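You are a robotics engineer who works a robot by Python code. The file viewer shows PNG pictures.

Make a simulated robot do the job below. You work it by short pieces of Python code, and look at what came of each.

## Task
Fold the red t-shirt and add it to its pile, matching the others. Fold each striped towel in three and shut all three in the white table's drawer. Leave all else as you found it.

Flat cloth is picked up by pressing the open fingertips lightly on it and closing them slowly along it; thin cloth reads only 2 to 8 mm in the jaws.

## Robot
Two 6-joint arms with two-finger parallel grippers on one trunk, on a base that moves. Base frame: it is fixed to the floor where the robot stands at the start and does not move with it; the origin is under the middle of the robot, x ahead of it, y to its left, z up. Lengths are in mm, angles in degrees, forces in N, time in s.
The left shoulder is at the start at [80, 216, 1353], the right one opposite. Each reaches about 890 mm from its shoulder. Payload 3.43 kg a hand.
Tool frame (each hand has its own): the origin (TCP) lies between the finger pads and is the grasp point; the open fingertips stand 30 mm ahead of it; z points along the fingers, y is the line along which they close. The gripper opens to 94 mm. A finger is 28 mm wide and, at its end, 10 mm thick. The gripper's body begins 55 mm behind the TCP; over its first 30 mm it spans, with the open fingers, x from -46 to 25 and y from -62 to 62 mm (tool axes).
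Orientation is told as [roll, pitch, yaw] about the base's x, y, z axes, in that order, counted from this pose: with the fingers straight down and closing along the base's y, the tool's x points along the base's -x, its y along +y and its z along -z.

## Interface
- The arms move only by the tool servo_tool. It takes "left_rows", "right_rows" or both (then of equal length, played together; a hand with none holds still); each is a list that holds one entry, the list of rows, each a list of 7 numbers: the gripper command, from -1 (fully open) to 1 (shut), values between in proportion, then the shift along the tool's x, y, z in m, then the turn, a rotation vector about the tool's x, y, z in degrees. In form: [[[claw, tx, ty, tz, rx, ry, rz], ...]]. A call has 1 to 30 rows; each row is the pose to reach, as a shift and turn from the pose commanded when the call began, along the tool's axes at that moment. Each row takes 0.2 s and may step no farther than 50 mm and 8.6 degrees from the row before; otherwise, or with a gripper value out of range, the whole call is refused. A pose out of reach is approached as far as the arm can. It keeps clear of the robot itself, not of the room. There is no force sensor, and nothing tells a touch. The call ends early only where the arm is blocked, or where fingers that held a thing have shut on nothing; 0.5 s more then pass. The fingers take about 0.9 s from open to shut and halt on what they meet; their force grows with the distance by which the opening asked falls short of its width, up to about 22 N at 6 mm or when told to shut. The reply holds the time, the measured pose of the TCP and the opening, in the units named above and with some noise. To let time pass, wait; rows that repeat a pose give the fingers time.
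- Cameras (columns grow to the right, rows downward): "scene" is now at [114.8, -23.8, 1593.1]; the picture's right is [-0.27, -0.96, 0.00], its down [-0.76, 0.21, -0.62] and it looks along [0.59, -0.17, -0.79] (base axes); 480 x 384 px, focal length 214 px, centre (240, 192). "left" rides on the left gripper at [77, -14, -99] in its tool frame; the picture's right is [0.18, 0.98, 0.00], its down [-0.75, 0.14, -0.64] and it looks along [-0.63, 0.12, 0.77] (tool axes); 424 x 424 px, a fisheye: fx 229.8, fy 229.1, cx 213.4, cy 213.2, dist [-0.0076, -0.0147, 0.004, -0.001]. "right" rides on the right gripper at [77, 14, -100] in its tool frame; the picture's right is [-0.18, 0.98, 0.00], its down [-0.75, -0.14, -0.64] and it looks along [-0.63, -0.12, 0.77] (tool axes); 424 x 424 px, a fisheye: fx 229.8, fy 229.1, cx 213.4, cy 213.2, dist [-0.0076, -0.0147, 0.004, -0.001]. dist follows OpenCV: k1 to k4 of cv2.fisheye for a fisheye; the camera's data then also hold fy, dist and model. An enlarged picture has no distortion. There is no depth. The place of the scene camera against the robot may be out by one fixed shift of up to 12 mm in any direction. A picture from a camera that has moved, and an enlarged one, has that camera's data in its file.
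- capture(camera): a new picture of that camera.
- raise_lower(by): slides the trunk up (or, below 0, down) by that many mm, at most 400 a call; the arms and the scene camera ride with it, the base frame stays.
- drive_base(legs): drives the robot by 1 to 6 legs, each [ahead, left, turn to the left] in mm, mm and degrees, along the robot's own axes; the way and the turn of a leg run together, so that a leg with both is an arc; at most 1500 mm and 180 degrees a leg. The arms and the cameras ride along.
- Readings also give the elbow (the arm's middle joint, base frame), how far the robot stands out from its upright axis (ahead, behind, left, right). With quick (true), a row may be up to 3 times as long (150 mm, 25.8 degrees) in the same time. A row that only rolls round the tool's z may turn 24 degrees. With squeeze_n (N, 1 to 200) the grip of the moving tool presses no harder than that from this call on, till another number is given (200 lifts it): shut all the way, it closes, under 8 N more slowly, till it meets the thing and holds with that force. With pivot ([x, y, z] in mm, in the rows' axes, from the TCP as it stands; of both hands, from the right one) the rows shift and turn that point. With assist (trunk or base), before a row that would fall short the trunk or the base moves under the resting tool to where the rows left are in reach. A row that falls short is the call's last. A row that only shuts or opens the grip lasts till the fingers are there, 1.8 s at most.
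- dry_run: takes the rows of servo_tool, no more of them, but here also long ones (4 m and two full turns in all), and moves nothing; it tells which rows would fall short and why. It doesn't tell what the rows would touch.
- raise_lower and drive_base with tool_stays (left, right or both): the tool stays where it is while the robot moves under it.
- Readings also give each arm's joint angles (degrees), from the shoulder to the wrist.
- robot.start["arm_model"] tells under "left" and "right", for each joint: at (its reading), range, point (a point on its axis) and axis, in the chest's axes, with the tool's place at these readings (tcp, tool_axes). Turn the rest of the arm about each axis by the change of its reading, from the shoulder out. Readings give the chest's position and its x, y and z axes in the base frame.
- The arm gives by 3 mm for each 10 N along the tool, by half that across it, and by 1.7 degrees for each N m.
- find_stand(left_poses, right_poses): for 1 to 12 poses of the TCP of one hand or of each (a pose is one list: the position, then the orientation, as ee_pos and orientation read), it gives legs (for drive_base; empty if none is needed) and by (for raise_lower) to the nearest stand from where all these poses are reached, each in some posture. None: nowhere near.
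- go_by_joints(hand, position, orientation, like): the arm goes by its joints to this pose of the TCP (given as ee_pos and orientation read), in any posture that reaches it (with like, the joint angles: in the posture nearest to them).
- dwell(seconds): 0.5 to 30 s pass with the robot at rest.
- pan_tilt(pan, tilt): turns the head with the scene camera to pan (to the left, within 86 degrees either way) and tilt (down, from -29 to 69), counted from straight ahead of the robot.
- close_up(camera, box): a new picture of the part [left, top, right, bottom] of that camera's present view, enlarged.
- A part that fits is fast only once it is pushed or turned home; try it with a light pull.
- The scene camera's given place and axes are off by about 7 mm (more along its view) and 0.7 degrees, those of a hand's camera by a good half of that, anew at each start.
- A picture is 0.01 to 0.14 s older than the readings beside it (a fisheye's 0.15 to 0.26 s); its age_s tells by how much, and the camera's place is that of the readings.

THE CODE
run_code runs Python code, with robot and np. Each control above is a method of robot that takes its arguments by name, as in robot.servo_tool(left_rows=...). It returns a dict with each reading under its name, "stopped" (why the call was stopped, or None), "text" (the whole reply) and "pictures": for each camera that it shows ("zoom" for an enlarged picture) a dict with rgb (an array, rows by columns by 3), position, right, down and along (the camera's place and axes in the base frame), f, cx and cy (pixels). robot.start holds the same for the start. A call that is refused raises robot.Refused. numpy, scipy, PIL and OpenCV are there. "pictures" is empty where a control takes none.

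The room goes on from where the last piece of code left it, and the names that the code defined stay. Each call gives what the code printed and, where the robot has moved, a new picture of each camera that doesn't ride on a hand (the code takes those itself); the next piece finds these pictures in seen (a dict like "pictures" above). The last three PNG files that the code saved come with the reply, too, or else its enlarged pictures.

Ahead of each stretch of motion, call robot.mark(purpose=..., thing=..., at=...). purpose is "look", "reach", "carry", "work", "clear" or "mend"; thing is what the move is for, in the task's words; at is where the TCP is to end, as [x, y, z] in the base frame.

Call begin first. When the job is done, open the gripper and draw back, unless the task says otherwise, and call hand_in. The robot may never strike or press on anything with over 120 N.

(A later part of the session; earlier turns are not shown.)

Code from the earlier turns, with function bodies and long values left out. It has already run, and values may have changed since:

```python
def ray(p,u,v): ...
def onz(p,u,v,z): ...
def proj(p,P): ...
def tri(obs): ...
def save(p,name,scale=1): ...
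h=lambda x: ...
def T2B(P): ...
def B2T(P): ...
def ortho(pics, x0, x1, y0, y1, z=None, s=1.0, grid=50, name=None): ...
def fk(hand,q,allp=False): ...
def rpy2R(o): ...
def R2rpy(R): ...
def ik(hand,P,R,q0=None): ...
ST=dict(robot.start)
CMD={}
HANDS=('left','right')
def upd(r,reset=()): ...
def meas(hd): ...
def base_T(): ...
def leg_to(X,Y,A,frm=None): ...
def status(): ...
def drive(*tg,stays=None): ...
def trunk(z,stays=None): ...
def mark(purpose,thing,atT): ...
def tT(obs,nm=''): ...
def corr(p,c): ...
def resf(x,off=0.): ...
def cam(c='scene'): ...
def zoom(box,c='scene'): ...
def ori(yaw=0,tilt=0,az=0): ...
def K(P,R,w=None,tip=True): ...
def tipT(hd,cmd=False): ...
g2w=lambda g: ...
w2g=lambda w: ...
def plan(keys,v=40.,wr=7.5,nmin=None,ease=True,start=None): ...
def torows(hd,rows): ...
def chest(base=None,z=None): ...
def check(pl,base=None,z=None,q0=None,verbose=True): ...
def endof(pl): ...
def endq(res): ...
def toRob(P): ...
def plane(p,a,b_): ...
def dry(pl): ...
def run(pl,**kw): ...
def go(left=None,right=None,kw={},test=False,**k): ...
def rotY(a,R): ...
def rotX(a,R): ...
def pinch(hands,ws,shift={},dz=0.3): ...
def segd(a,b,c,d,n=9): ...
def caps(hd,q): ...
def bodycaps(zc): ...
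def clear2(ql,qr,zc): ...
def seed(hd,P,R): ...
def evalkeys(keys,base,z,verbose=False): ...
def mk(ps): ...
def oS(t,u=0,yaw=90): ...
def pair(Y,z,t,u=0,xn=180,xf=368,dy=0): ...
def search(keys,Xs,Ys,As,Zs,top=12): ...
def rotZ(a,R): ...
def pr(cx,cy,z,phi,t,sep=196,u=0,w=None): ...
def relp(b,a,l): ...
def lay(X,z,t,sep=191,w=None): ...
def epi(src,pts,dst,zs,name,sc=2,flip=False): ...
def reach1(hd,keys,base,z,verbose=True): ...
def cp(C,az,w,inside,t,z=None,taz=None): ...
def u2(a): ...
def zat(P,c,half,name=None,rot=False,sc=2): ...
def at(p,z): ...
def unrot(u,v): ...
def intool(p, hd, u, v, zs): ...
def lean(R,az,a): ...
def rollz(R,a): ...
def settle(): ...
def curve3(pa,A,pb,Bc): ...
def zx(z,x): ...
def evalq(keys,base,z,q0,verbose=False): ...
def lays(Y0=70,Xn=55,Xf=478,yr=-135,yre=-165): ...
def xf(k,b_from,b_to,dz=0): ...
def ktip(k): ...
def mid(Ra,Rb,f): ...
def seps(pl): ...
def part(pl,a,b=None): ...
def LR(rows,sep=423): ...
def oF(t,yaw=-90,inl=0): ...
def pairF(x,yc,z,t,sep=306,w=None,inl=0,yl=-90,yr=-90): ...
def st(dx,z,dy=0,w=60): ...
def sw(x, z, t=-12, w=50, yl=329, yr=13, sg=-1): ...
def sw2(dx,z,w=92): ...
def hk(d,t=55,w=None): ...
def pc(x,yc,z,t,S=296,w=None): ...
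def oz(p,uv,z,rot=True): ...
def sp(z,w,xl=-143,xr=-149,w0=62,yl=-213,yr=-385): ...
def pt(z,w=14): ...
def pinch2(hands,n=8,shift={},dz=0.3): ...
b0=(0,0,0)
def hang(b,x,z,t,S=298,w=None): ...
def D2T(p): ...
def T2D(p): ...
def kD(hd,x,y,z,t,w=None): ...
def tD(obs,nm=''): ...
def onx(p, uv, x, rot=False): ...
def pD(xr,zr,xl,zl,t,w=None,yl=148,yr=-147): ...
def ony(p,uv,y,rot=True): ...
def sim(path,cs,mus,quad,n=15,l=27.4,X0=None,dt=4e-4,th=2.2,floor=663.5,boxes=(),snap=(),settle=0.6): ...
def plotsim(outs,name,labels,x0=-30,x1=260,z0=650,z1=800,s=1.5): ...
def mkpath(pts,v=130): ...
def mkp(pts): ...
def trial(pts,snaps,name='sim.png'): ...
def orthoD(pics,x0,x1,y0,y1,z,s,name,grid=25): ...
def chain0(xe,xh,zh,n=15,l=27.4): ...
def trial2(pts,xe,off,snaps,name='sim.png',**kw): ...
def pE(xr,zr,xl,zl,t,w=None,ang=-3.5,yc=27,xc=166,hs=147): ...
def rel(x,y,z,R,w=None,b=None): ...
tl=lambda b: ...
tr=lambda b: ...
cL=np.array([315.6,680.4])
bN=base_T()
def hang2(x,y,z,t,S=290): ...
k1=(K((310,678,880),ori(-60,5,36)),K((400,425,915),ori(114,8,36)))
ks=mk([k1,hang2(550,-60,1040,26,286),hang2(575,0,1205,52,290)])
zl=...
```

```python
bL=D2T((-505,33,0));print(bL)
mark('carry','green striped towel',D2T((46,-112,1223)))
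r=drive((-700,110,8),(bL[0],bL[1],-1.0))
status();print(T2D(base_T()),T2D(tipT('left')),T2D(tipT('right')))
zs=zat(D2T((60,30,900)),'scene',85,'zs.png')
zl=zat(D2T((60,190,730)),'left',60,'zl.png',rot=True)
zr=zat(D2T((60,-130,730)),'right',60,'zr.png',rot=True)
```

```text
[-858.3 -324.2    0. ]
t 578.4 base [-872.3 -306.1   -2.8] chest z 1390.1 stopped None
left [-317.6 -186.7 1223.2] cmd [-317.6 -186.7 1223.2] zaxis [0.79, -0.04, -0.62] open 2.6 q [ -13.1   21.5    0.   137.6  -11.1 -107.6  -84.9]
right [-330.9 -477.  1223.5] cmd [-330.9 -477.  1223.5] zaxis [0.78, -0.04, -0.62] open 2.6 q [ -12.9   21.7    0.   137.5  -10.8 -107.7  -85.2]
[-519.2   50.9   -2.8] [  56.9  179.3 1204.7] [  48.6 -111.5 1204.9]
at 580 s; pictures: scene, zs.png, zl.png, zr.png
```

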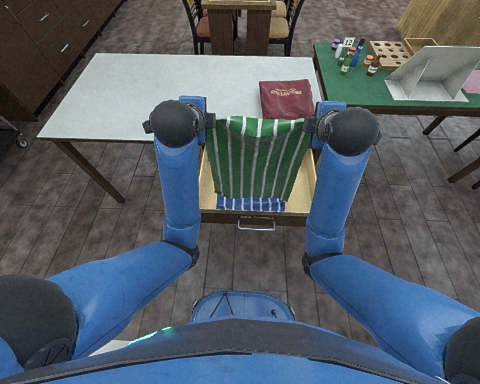

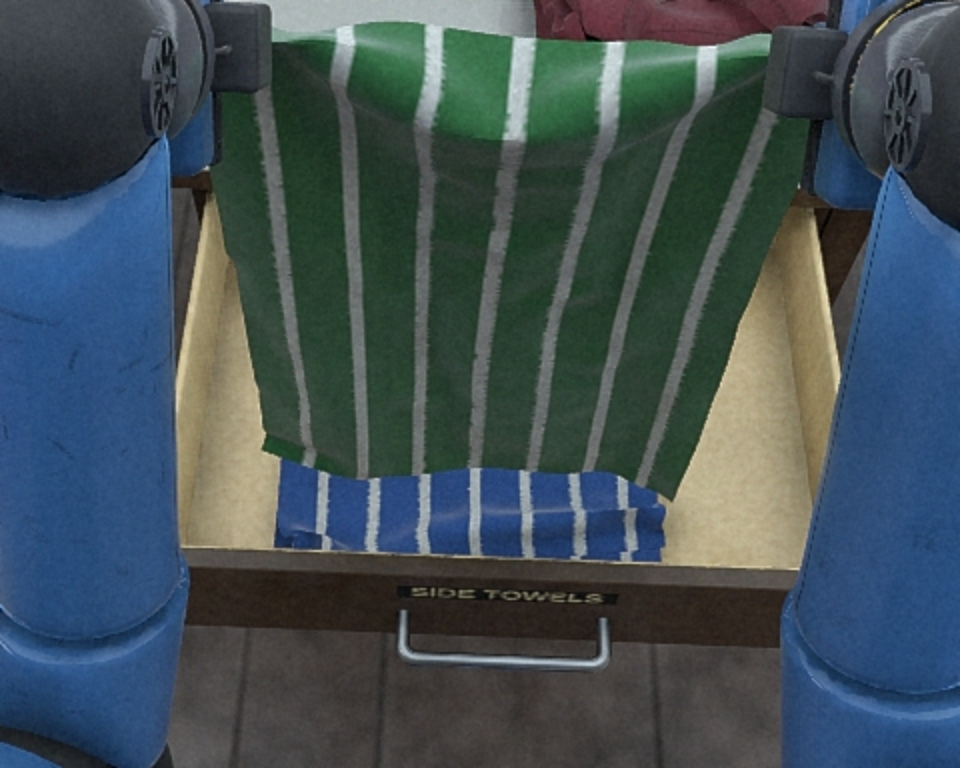

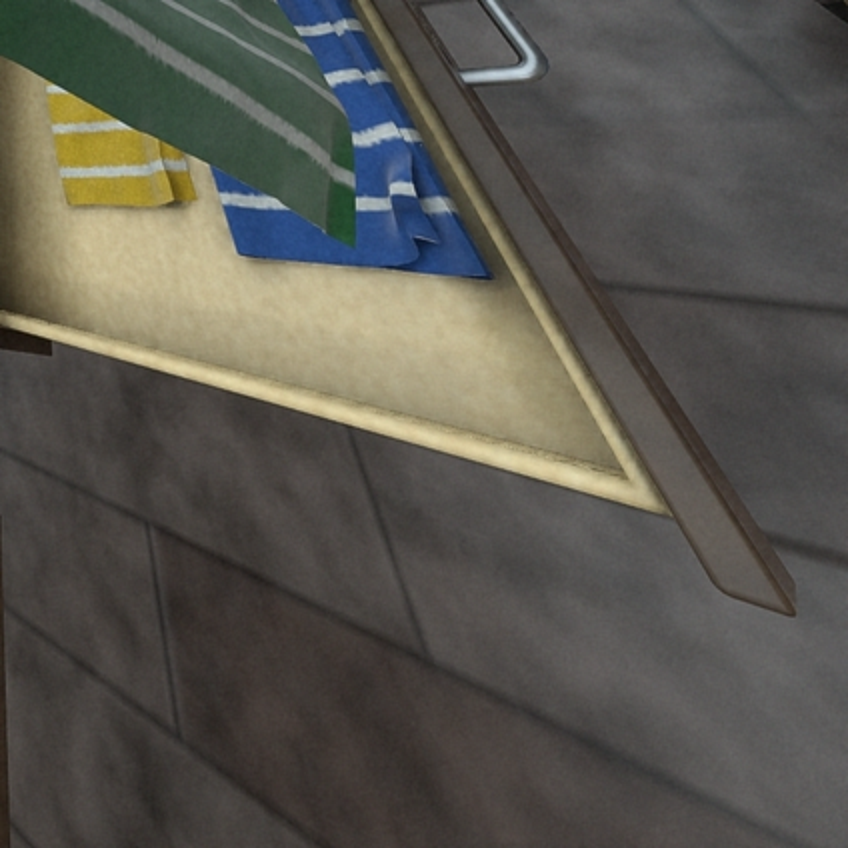

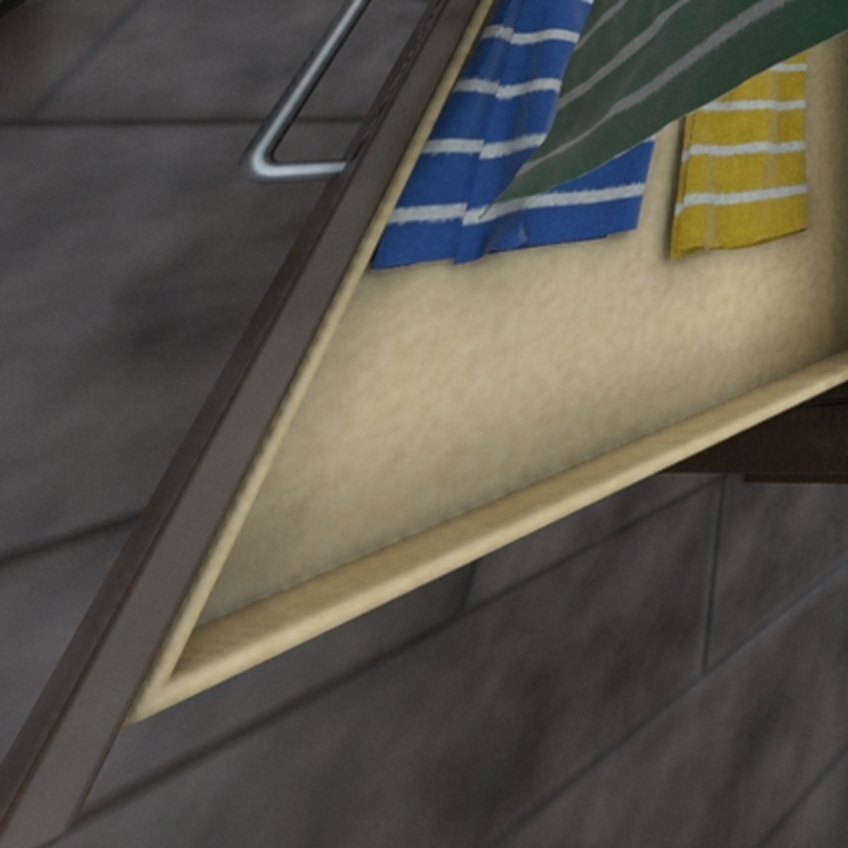

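```python
a=tD([(zl,*unrot(355,248)),(zs,262,450)],'BL');b=tD([(zr,*unrot(479,217)),(zs,672,501)],'BR')
print('inner corner',T2D(oz(zl,(628,478),750)),T2D(oz(zr,(170,677),750)))
print('blue',T2D(oz(zl,(492,279),667)),T2D(oz(zl,(239,255),669)),T2D(oz(zr,(372,268),667)),T2D(oz(zr,(637,228),669)))
zl2=zat(D2T(a)+[0,-30,10],'left',18,'zl.png',rot=True)
zs2=zat(D2T(a)+[0,-50,0],'scene',20,'zs.png')
zr2=zat(D2T(a)+[0,-50,0],'right',30,'zr.png',rot=True)
```

```text
BL [ 57.7 199.  798.4] [3.6 3.6]
BR [  38.3 -122.6  777.6] [3.1 3.1]
inner corner [  0.3 273.1 750. ] [  -0.6 -269.5  750. ]
blue [ 19.2 195.9 667. ] [165.8 199.5 669. ] [  13.3 -132.4  667. ] [ 171.1 -133.8  669. ]
at 581 s; pictures: zl.png, zs.png, zr.png
```

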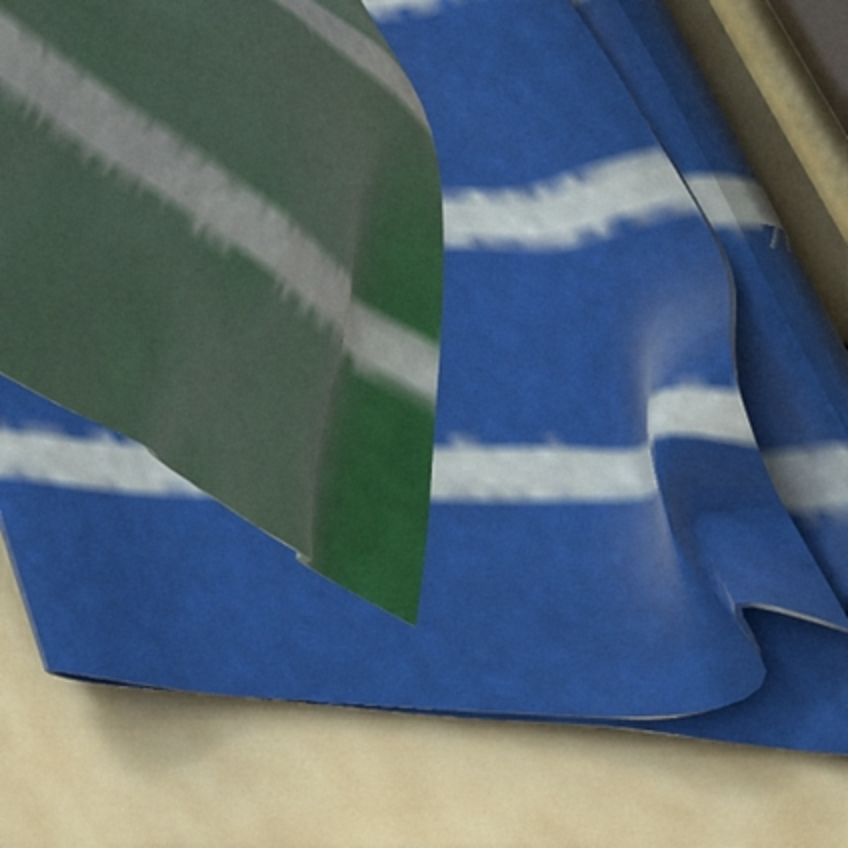

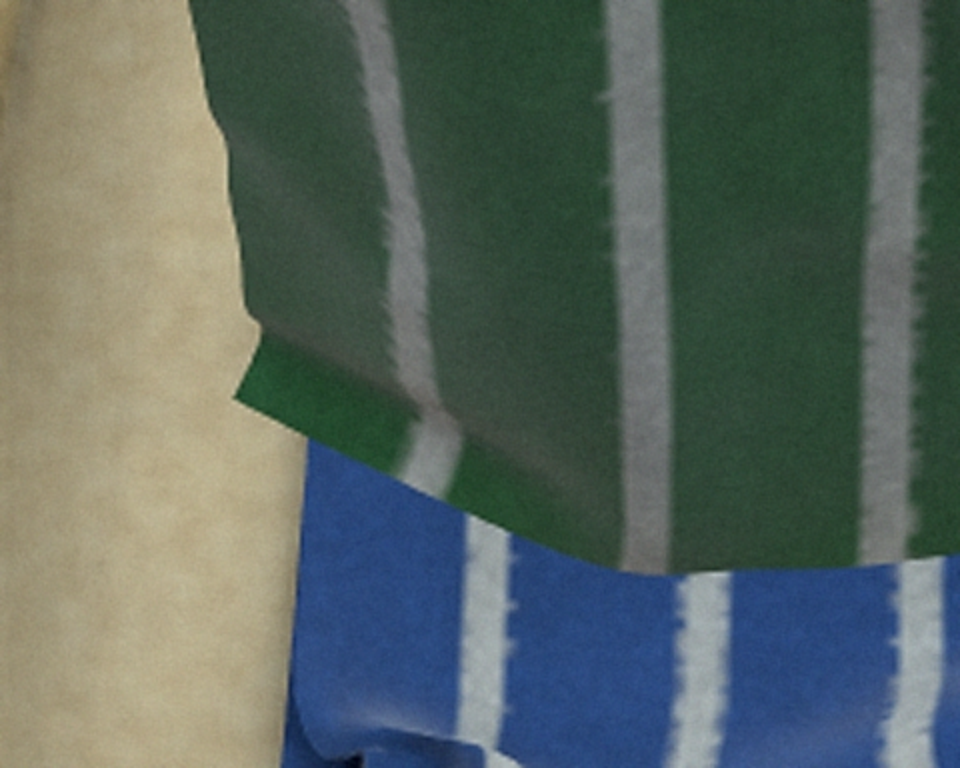

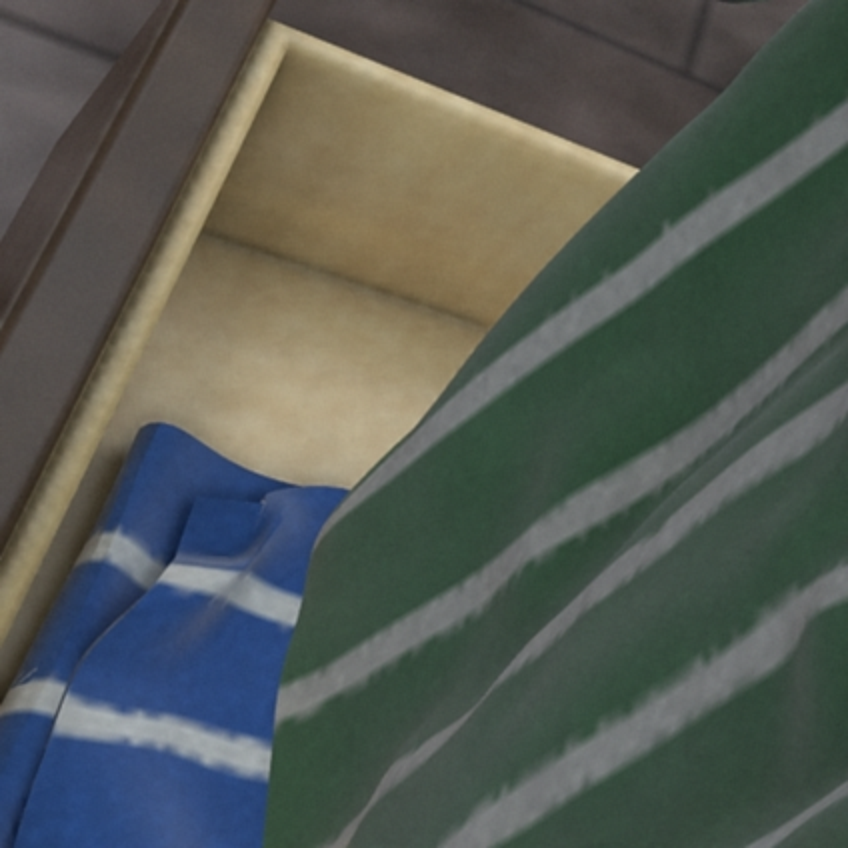

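```python
par=[(c,mu,q) for c,mu,q in [(16,.5,0),(16,1.,0),(20,.5,0),(20,1.,0),(24,.5,0),(24,1.,0),(22,.7,1),(26,.7,1)]]
pts=[(50,1115,52,0),(12,1104,52,45),(10,1094,52,30),(22,1079,51,55),(48,1061,50,70),(92,1024,46,90),(135,988,42,100),(162,962,38,100),(152,930,34,90),(100,890,28,100),(40,832,18,110),(6,795,10,100),(22,758,6,90),(58,724,5,90),(102,682,5,80)]
P=mkp(pts)
for n,l,nm in ((15,27.6,'sim.png'),(22,18.85,'sim2.png')):
    o=sim(P,*zip(*par),n=n,l=l,floor=672,ystep=(500,0),snap=[P[i,0] for i in (4,7,9,11,13)],dt=3e-4)
    plotsim(o,nm,[str(p) for p in par],x1=280,z1=770)
    X=o[-1];k=n//2;print('edge',np.round(X[:,0,0]),'fold1',np.round(X[:,:k+3,0].max(1)),X[:,:k+3,0].argmax(1),'fold2',np.round(X[:,k:n,0].min(1)),k+X[:,k:n,0].argmin(1),'top',np.round(X[:,:n-2,1].max(1)))
def pG(x,z,t,w=None,S=297,yc=33,dl=0,dz=0): return kD('left',x+dl,yc+S/2,z+dz,t,w),kD('right',x,yc-S/2,z,t,w)
evalq(mk([pG(*p[:3]) for p in pts]),base_T(),1300,{hd:ST[hd+'_joint angles'] for hd in HANDS},True);
```

```text
edge [10.  9.  9. 10.  7.  8. 10.  8.] fold1 [176. 175. 174. 175. 173. 174. 176. 174.] [6 6 6 6 6 6 6 6] fold2 [25. 26. 20. 20. 21. 20. 25. 25.] [12 12 12 12 12 12 12 12] top [699. 700. 691. 690. 694. 693. 699. 700.]
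edge [ 9. 10.  3.  3.  4.  6.  4.  4.] fold1 [179. 180. 172. 172. 159. 169. 174. 174.] [9 9 9 9 9 9 9 9] fold2 [30. 31. 28. 28. 14. 23. 23. 23.] [17 18 17 17 17 17 17 17] top [694. 694. 693. 693. 692. 693. 692. 692.]
0 err 0.0 arms 193 body 107 margin 7 [ -13.7   20.9  138.8  -12.8 -108.3  -84.4] [ -11.2   21.5  137.5   -7.7 -107.2  -86.5]
1 err 0.0 arms 193 body 79 margin 2 [ -15.8   15.5  145.2  -14.7 -109.5  -83.9] [ -12.5   16.1  144.2   -8.9 -108.6  -86.2]
2 err 0.0 arms 193 body 70 margin 2 [ -15.9   13.4  145.2  -14.6 -107.5  -83.3] [ -12.6   14.   144.2   -8.8 -106.5  -85.8]
3 err 0.0 arms 193 body 69 margin 5 [ -15.    12.7  142.2  -13.5 -104.8  -82.7] [ -12.1   13.4  141.    -8.2 -103.8  -85.5]
4 err 0.0 arms 193 body 74 margin 11 [ -13.5   13.4  136.4  -11.9 -100.6  -82.2] [-11.1  14.2 135.1  -7.2 -99.6 -85.2]
5 err 0.0 arms 193 body 90 margin 19 [-11.2  16.3 124.9  -9.4 -95.9 -81.8] [ -9.8  17.3 123.4  -5.7 -94.9 -84.9]
6 err 0.0 arms 193 body 112 margin 24 [ -9.5  20.4 112.5  -7.6 -91.5 -81.7] [ -8.8  21.5 110.7  -4.6 -90.4 -84.9]
7 err 0.0 arms 193 body 132 margin 25 [ -8.6  24.1 103.   -6.4 -89.6 -81.7] [ -8.2  25.4 100.9  -3.9 -88.5 -84.9]
8 err 0.0 arms 193 body 126 margin 25 [ -8.5  22.9 100.5  -5.8 -89.8 -81.4] [ -8.1  24.2  98.4  -3.5 -88.8 -84.7]
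9 err 0.0 arms 193 body 96 margin 21 [ -9.2  16.7 104.6  -5.2 -93.8 -80.6] [ -8.6  18.  102.7  -3.2 -92.9 -84.2]
10 err 0.0 arms 193 body 71 margin 17 [ -9.8  11.1 104.5  -3.6 -97.9 -79.4] [ -8.9  12.4 102.8  -2.2 -97.2 -83.5]
11 err 0.0 arms 193 body 65 margin 14 [  -9.9    9.5  101.2   -2.1 -100.9  -78.9] [  -9.    10.8   99.5   -1.3 -100.3  -83.2]
12 err 0.0 arms 193 body 82 margin 18 [ -9.   13.4  89.6  -1.1 -97.1 -79.3] [ -8.5  14.9  87.6  -0.7 -96.5 -83.5]
13 err 0.0 arms 193 body 112 margin 26 [ -8.1  19.8  74.3  -0.9 -89.2 -80.1] [ -7.9  21.5  71.8  -0.5 -88.3 -83.9]
14 err 0.0 arms 193 body 165 margin 16 [ -7.3  30.1  50.4  -0.8 -75.5 -80.7] [ -7.4  32.6  46.1  -0.5 -73.7 -84.3]
at 581 s; pictures: sim.png, sim2.png
```

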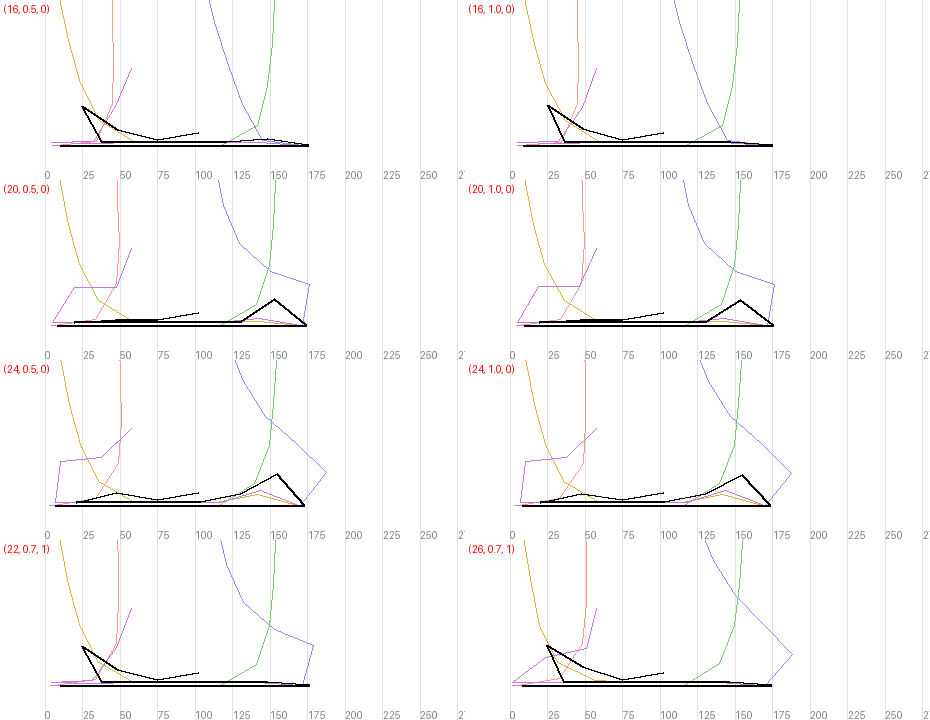

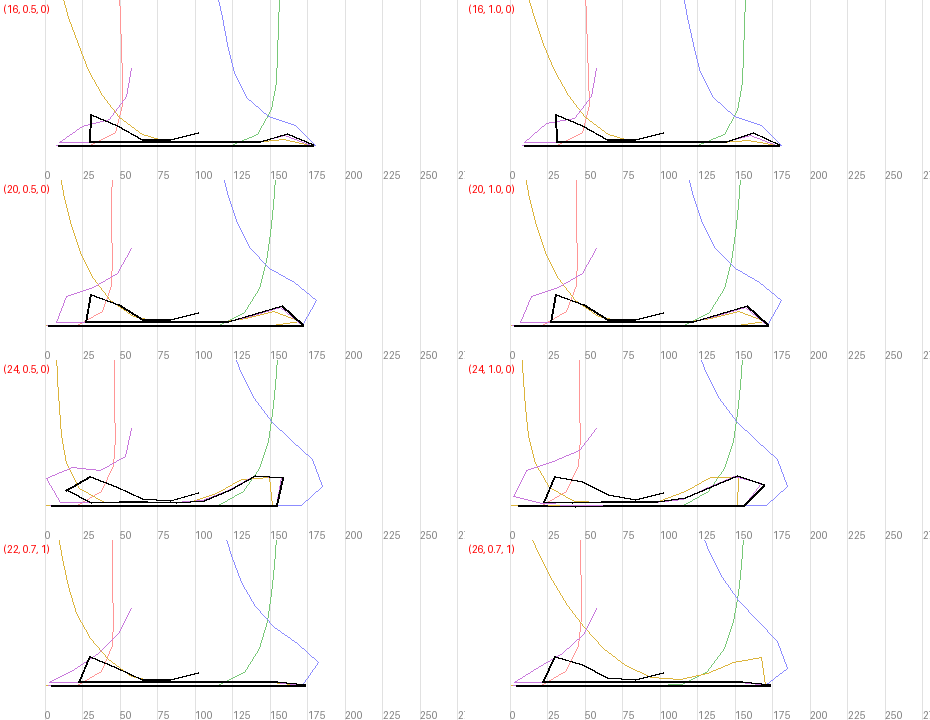

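```python
mark('work','green striped towel',D2T((115,-115,1010)))
trunk(1303)
g1=[pG(*p[:3]) for p in pts[1:7]]
go(**mk(g1),v=[9,6,11,14,18,20])
print(T2D(tipT('left')),T2D(tipT('right')),ST['left_opening'],ST['right_opening'])
zl=zat(D2T((80,190,680)),'left',48,'zl.png',rot=True)
zr=zat(D2T((80,-130,680)),'right',48,'zr.png',rot=True)
orthoD([zl,zr],-40,240,-200,260,675,2,'o.png')
```

```text
[135.2 181.6 986.7] [ 134.8 -115.5  987. ] 2.6 2.6
at 588 s; pictures: scene, zl.png, zr.png, o.png
```

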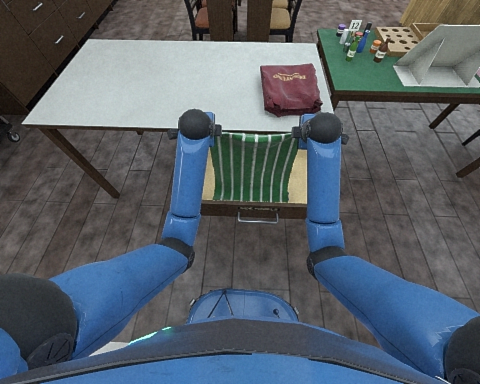

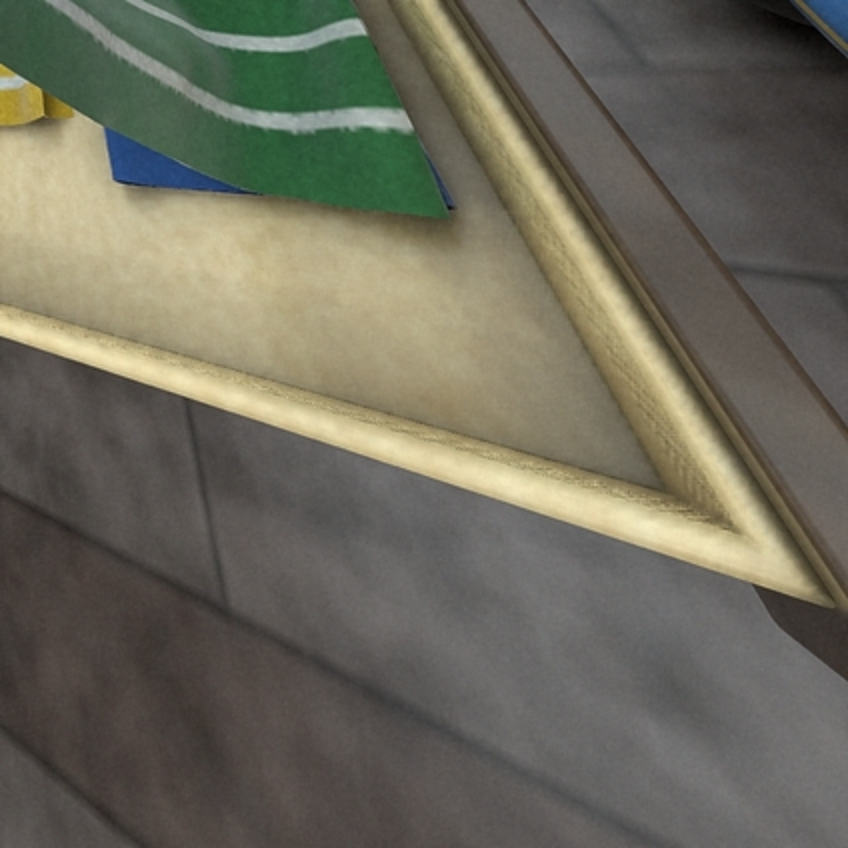

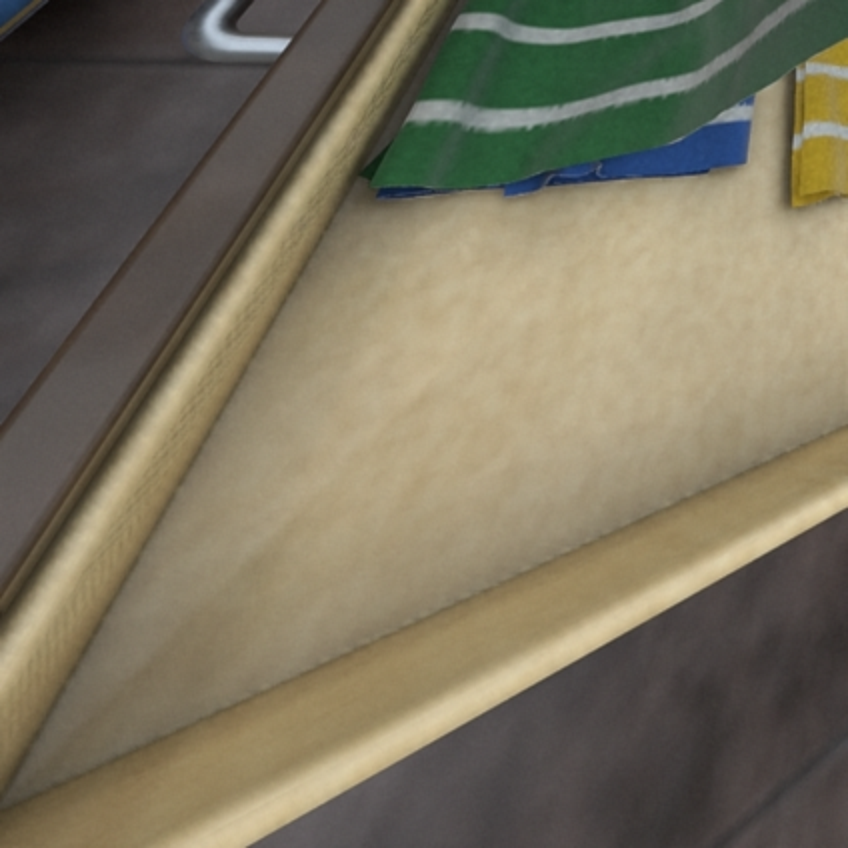

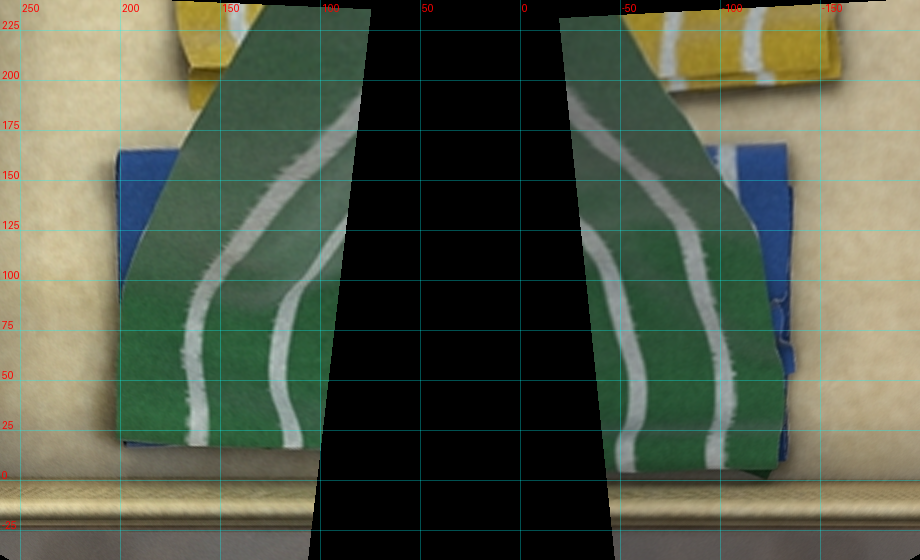

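```python
zr=zat(D2T((15,-95,675)),'right',18,'zr.png',rot=True)
zl=zat(D2T((15,-70,675)),'left',36,'zl.png',rot=True)
zr2=zat(D2T((15,60,675)),'right',36,'zr2.png',rot=True)
```

```text
at 588 s; pictures: zr.png, zl.png, zr2.png
```

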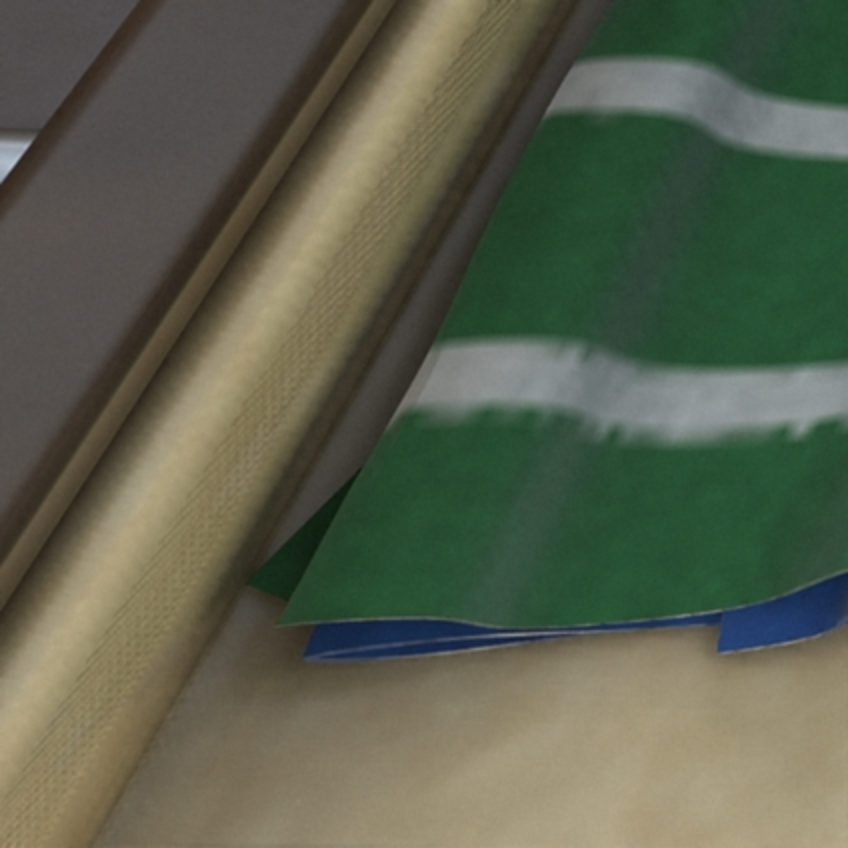

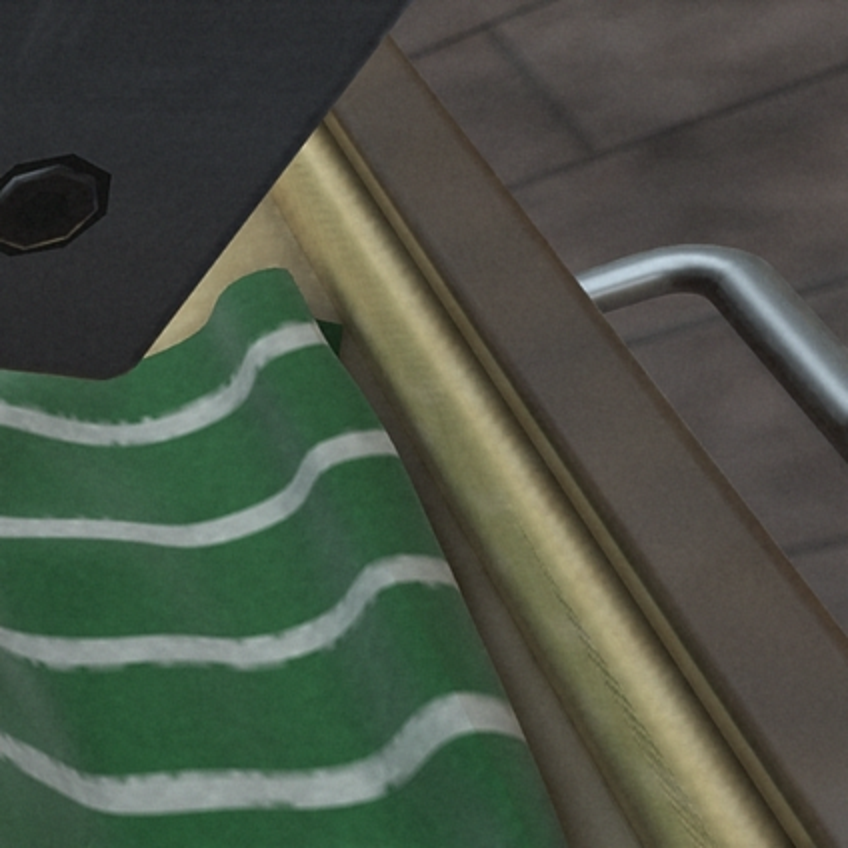

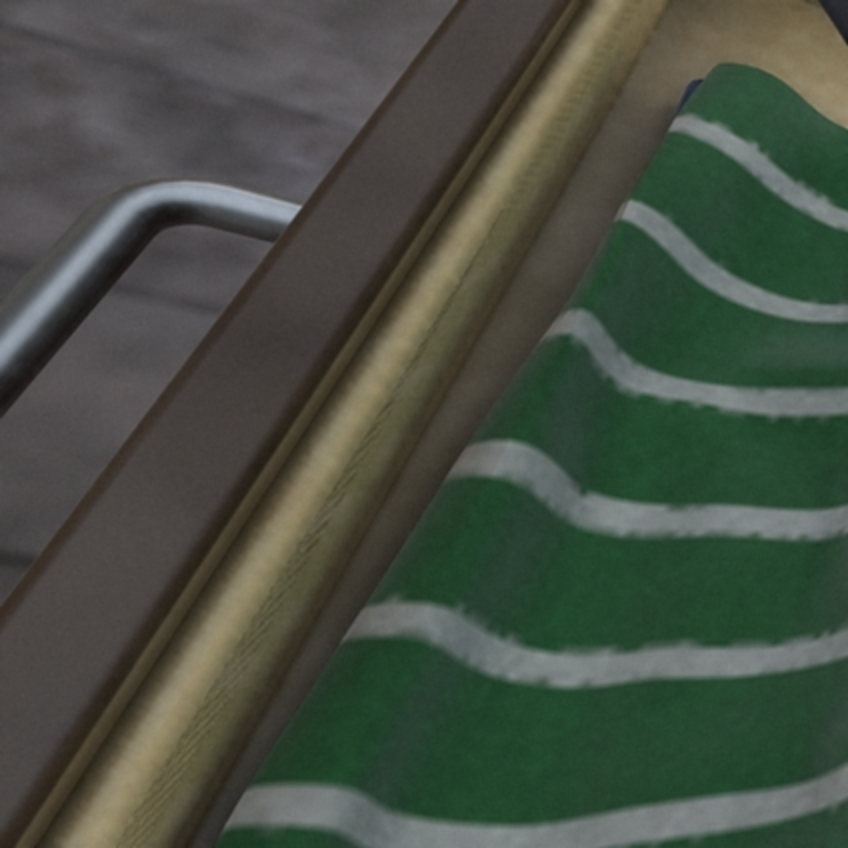

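```python
mark('work','green striped towel',D2T((178,-115,1008)))
go(**mk([pG(198,986,42,dl=-4)]),v=14)
zl=zat(D2T((70,150,680)),'left',48,'zl.png',rot=True)
zr=zat(D2T((70,-90,680)),'right',48,'zr.png',rot=True)
orthoD([zl,zr],-40,240,-200,260,675,2,'o.png')
```

```text
at 590 s; pictures: scene, zl.png, zr.png, o.png
```

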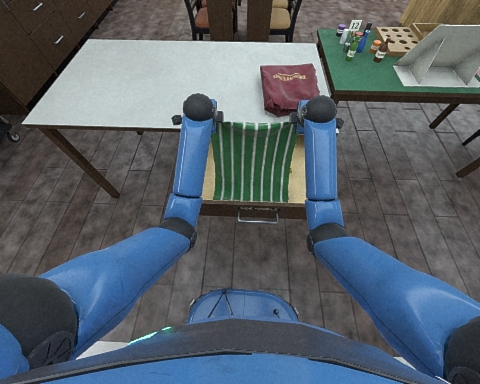

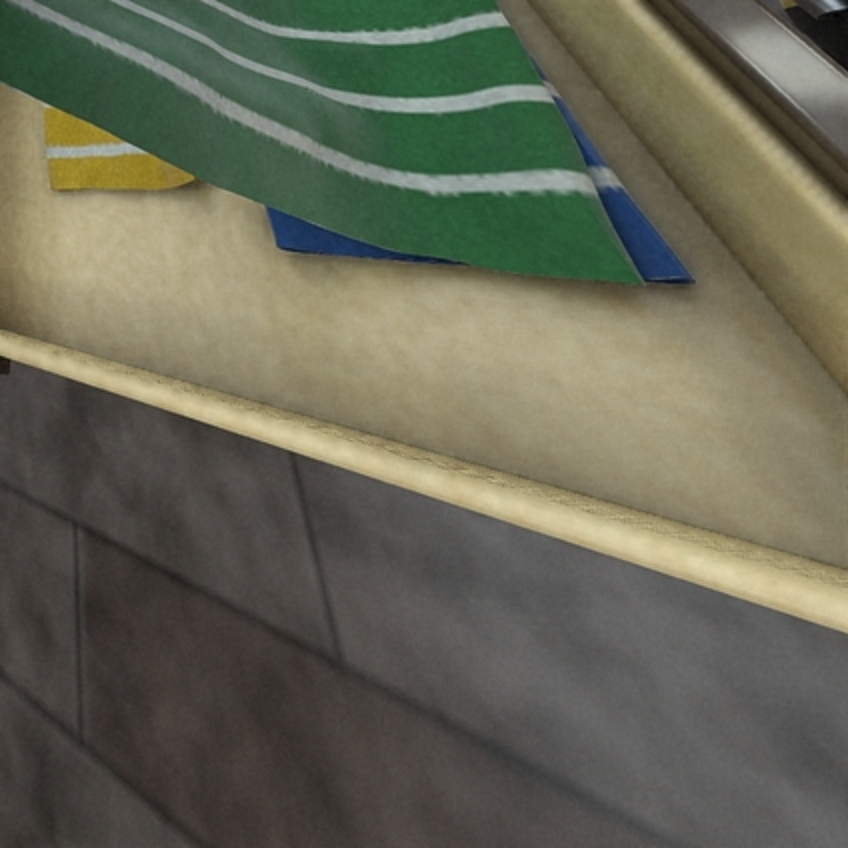

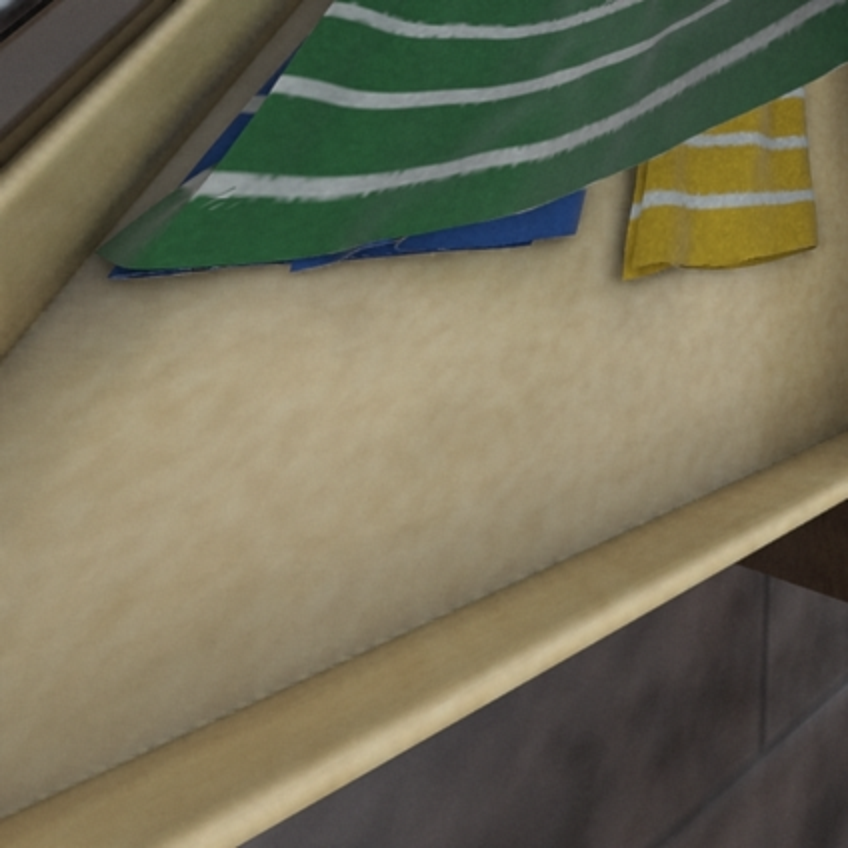

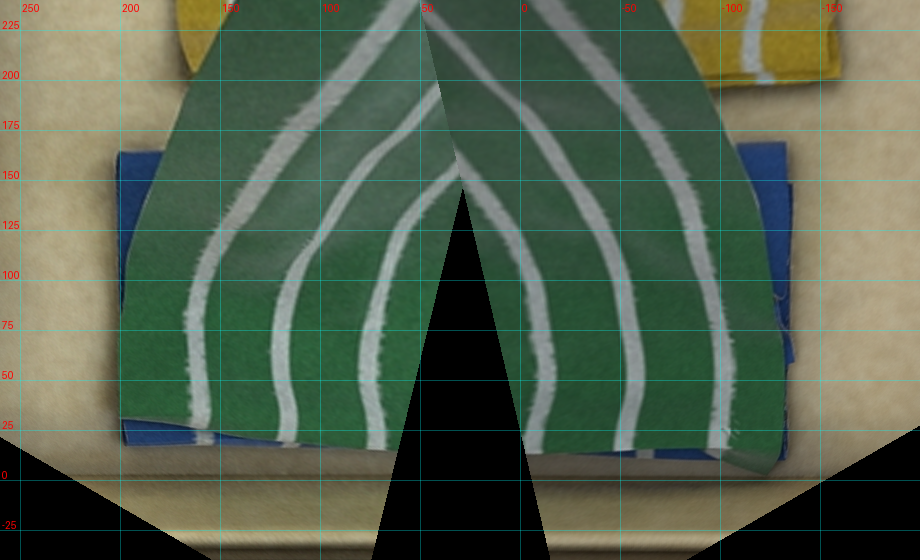

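```python
g2=[pG(166,963,38,dl=8),pG(152,932,34,dl=10),pG(100,893,28,dl=10),pG(42,835,18,dl=10),pG(8,798,10,dl=10)]
mark('work','green striped towel',D2T((3,-115,828)))
go(**mk(g2),v=[16,18,20,22,20])
print(T2D(tipT('left')),T2D(tipT('right')),ST['left_opening'],ST['right_opening'])
zl=zat(D2T((90,190,680)),'left',110,'zl.png',rot=True)
zr=zat(D2T((90,-130,680)),'right',110,'zr.png',rot=True)
zs=zat(D2T((110,30,720)),'scene',55,'zs.png')
```

```text
[ 17.8 182.1 796.6] [   8.1 -114.9  797. ] 2.6 2.6
at 594 s; pictures: scene, zl.png, zr.png, zs.png
```

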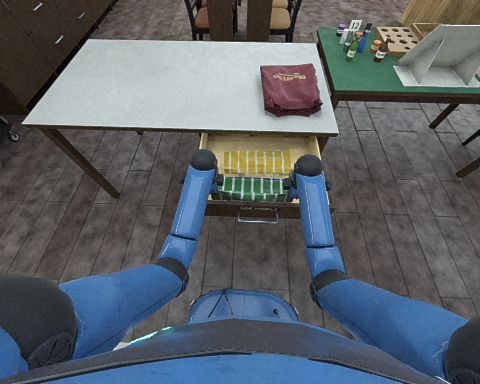

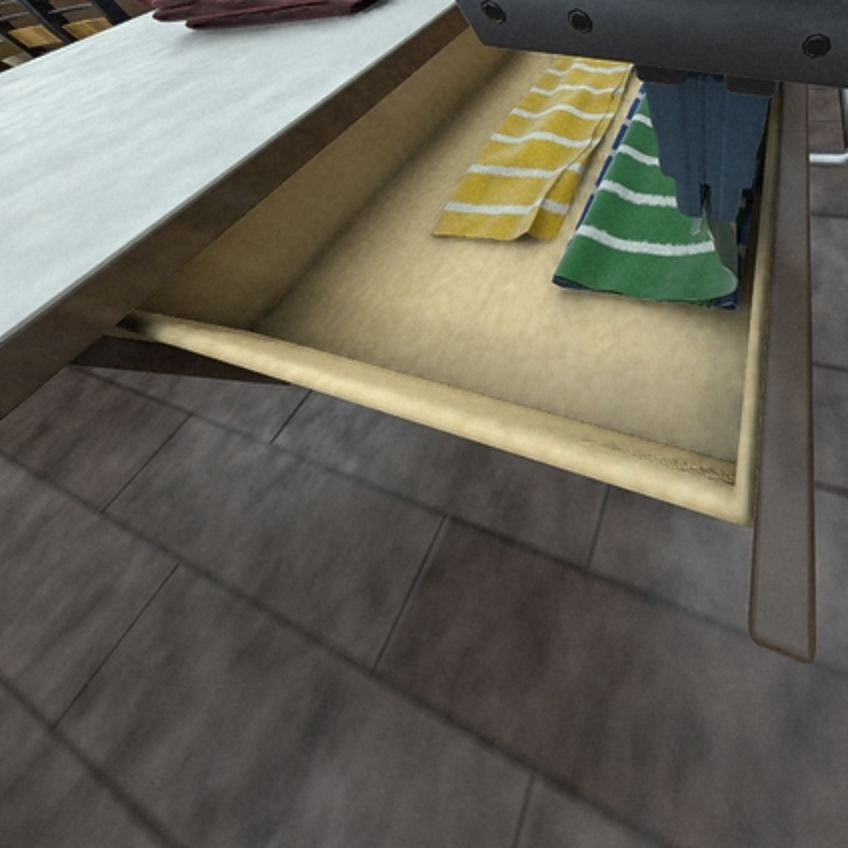

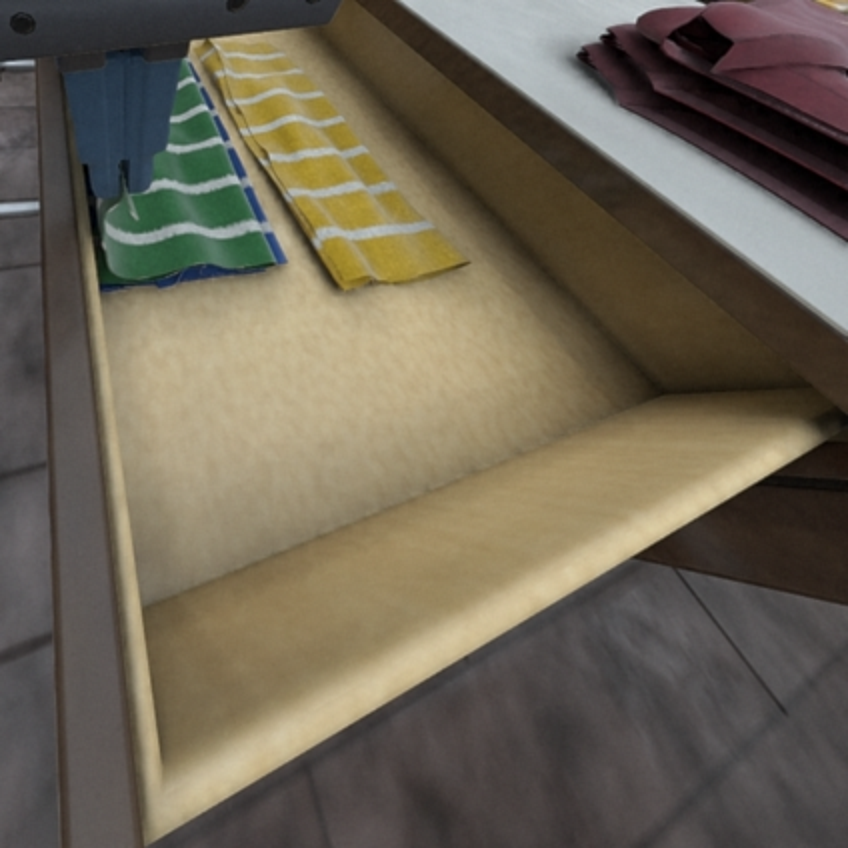

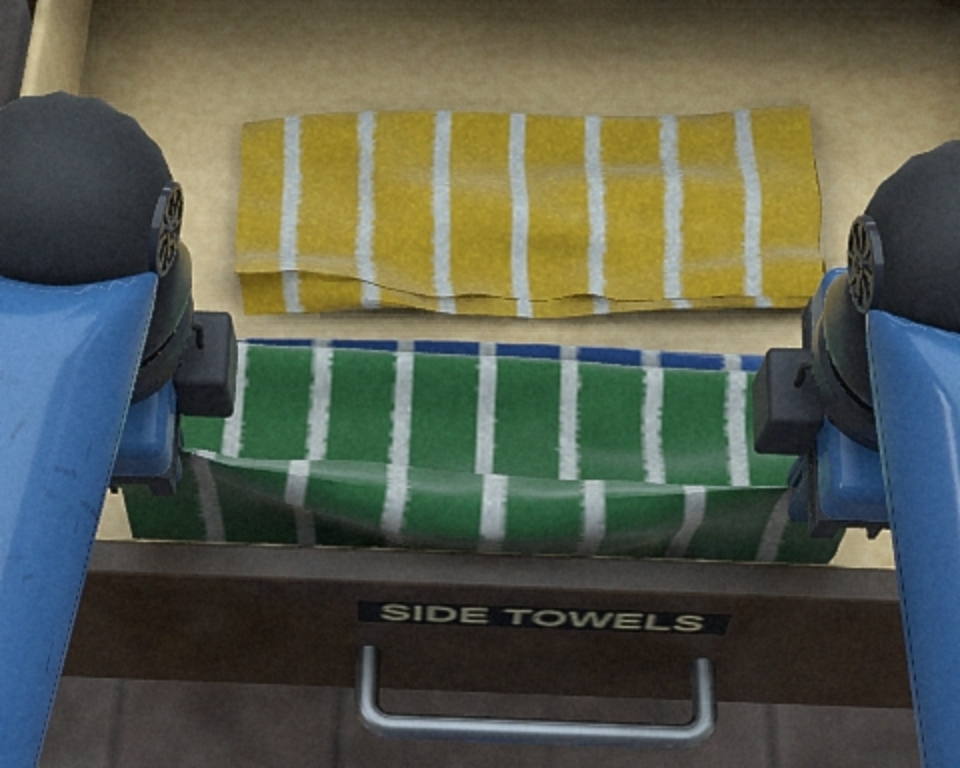

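```python
print('L fold',T2D(oz(zl,(555,274),678)),'blue',T2D(oz(zl,(552,284),669)),T2D(oz(zl,(738,308),667)))
print('R fold',T2D(oz(zr,(277,263),676)),'blue',T2D(oz(zr,(287,263),669)),T2D(oz(zr,(102,293),667)))
print('scene fold',[T2D(oz(zs,uv,677,False)).round() for uv in [(240,345),(490,357),(750,371)]],[T2D(oz(zs,uv,670,False)).round() for uv in [(240,338),(490,342),(750,355)]])
zl=zat(D2T((70,190,690)),'left',55,'zl.png',rot=True)
zr=zat(D2T((70,-130,690)),'right',55,'zr.png',rot=True)
```

```text
L fold [162.4 196.2 678. ] blue [167.5 201.7 669. ] [ 16.6 197.4 667. ]
R fold [ 155.3 -132.3  676. ] blue [ 169.4 -131.8  669. ] [  15.1 -132.   667. ]
scene fold [array([160., 163., 677.]), array([158.,  28., 677.]), array([ 155., -112.,  677.])] [array([169., 164., 670.]), array([172.,  27., 670.]), array([ 170., -114.,  670.])]
at 594 s; pictures: zl.png, zr.png
```

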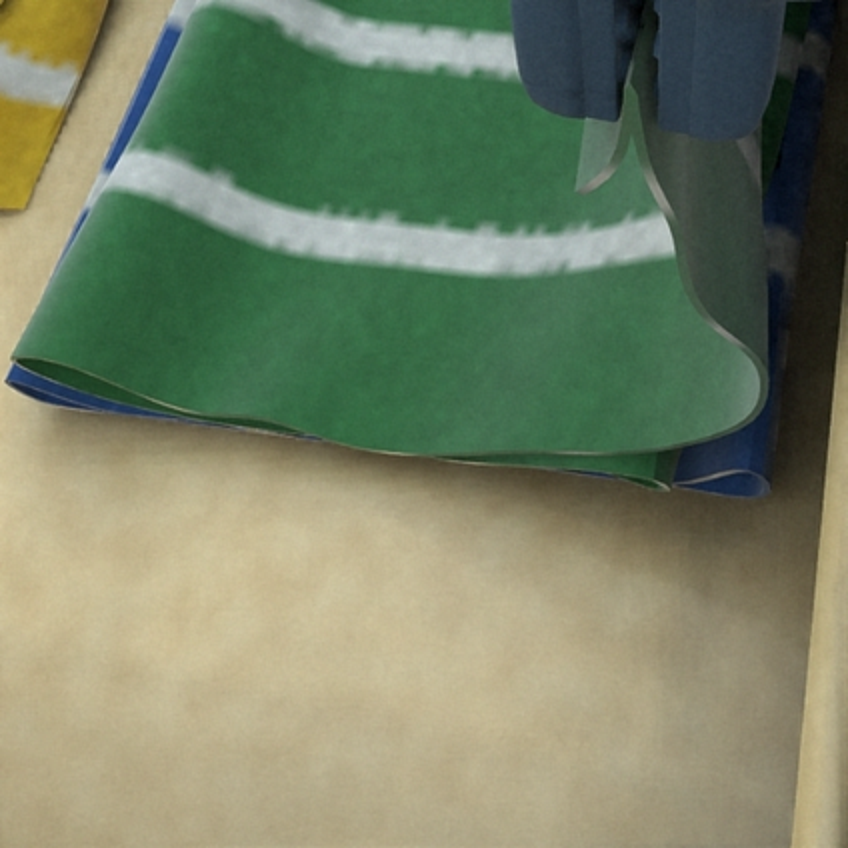

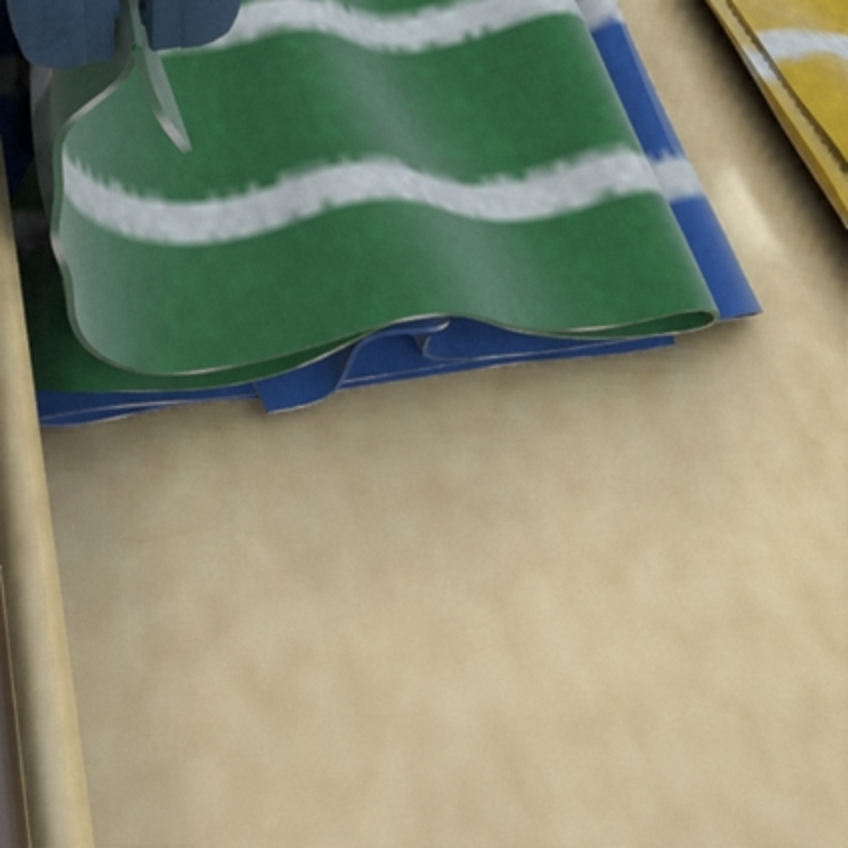

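```python
g3=[pG(20,762,6,dl=8),pG(55,726,5,dl=7),pG(96,692,3,dl=7,dz=-4)]
mark('work','green striped towel',D2T((95,-115,722)))
go(**mk(g3),v=[16,18,16])
print(T2D(tipT('left')),T2D(tipT('right')),ST['left_opening'],ST['right_opening'])
zl=zat(D2T((90,195,680)),'left',130,'zl.png',rot=True)
zr=zat(D2T((90,-130,680)),'right',130,'zr.png',rot=True)
zs=zat(D2T((110,30,700)),'scene',55,'zs.png')
```

```text
[103.1 181.8 686.7] [  96.7 -115.3  691.3] 2.6 2.6
at 596 s; pictures: scene, zl.png, zr.png, zs.png
```

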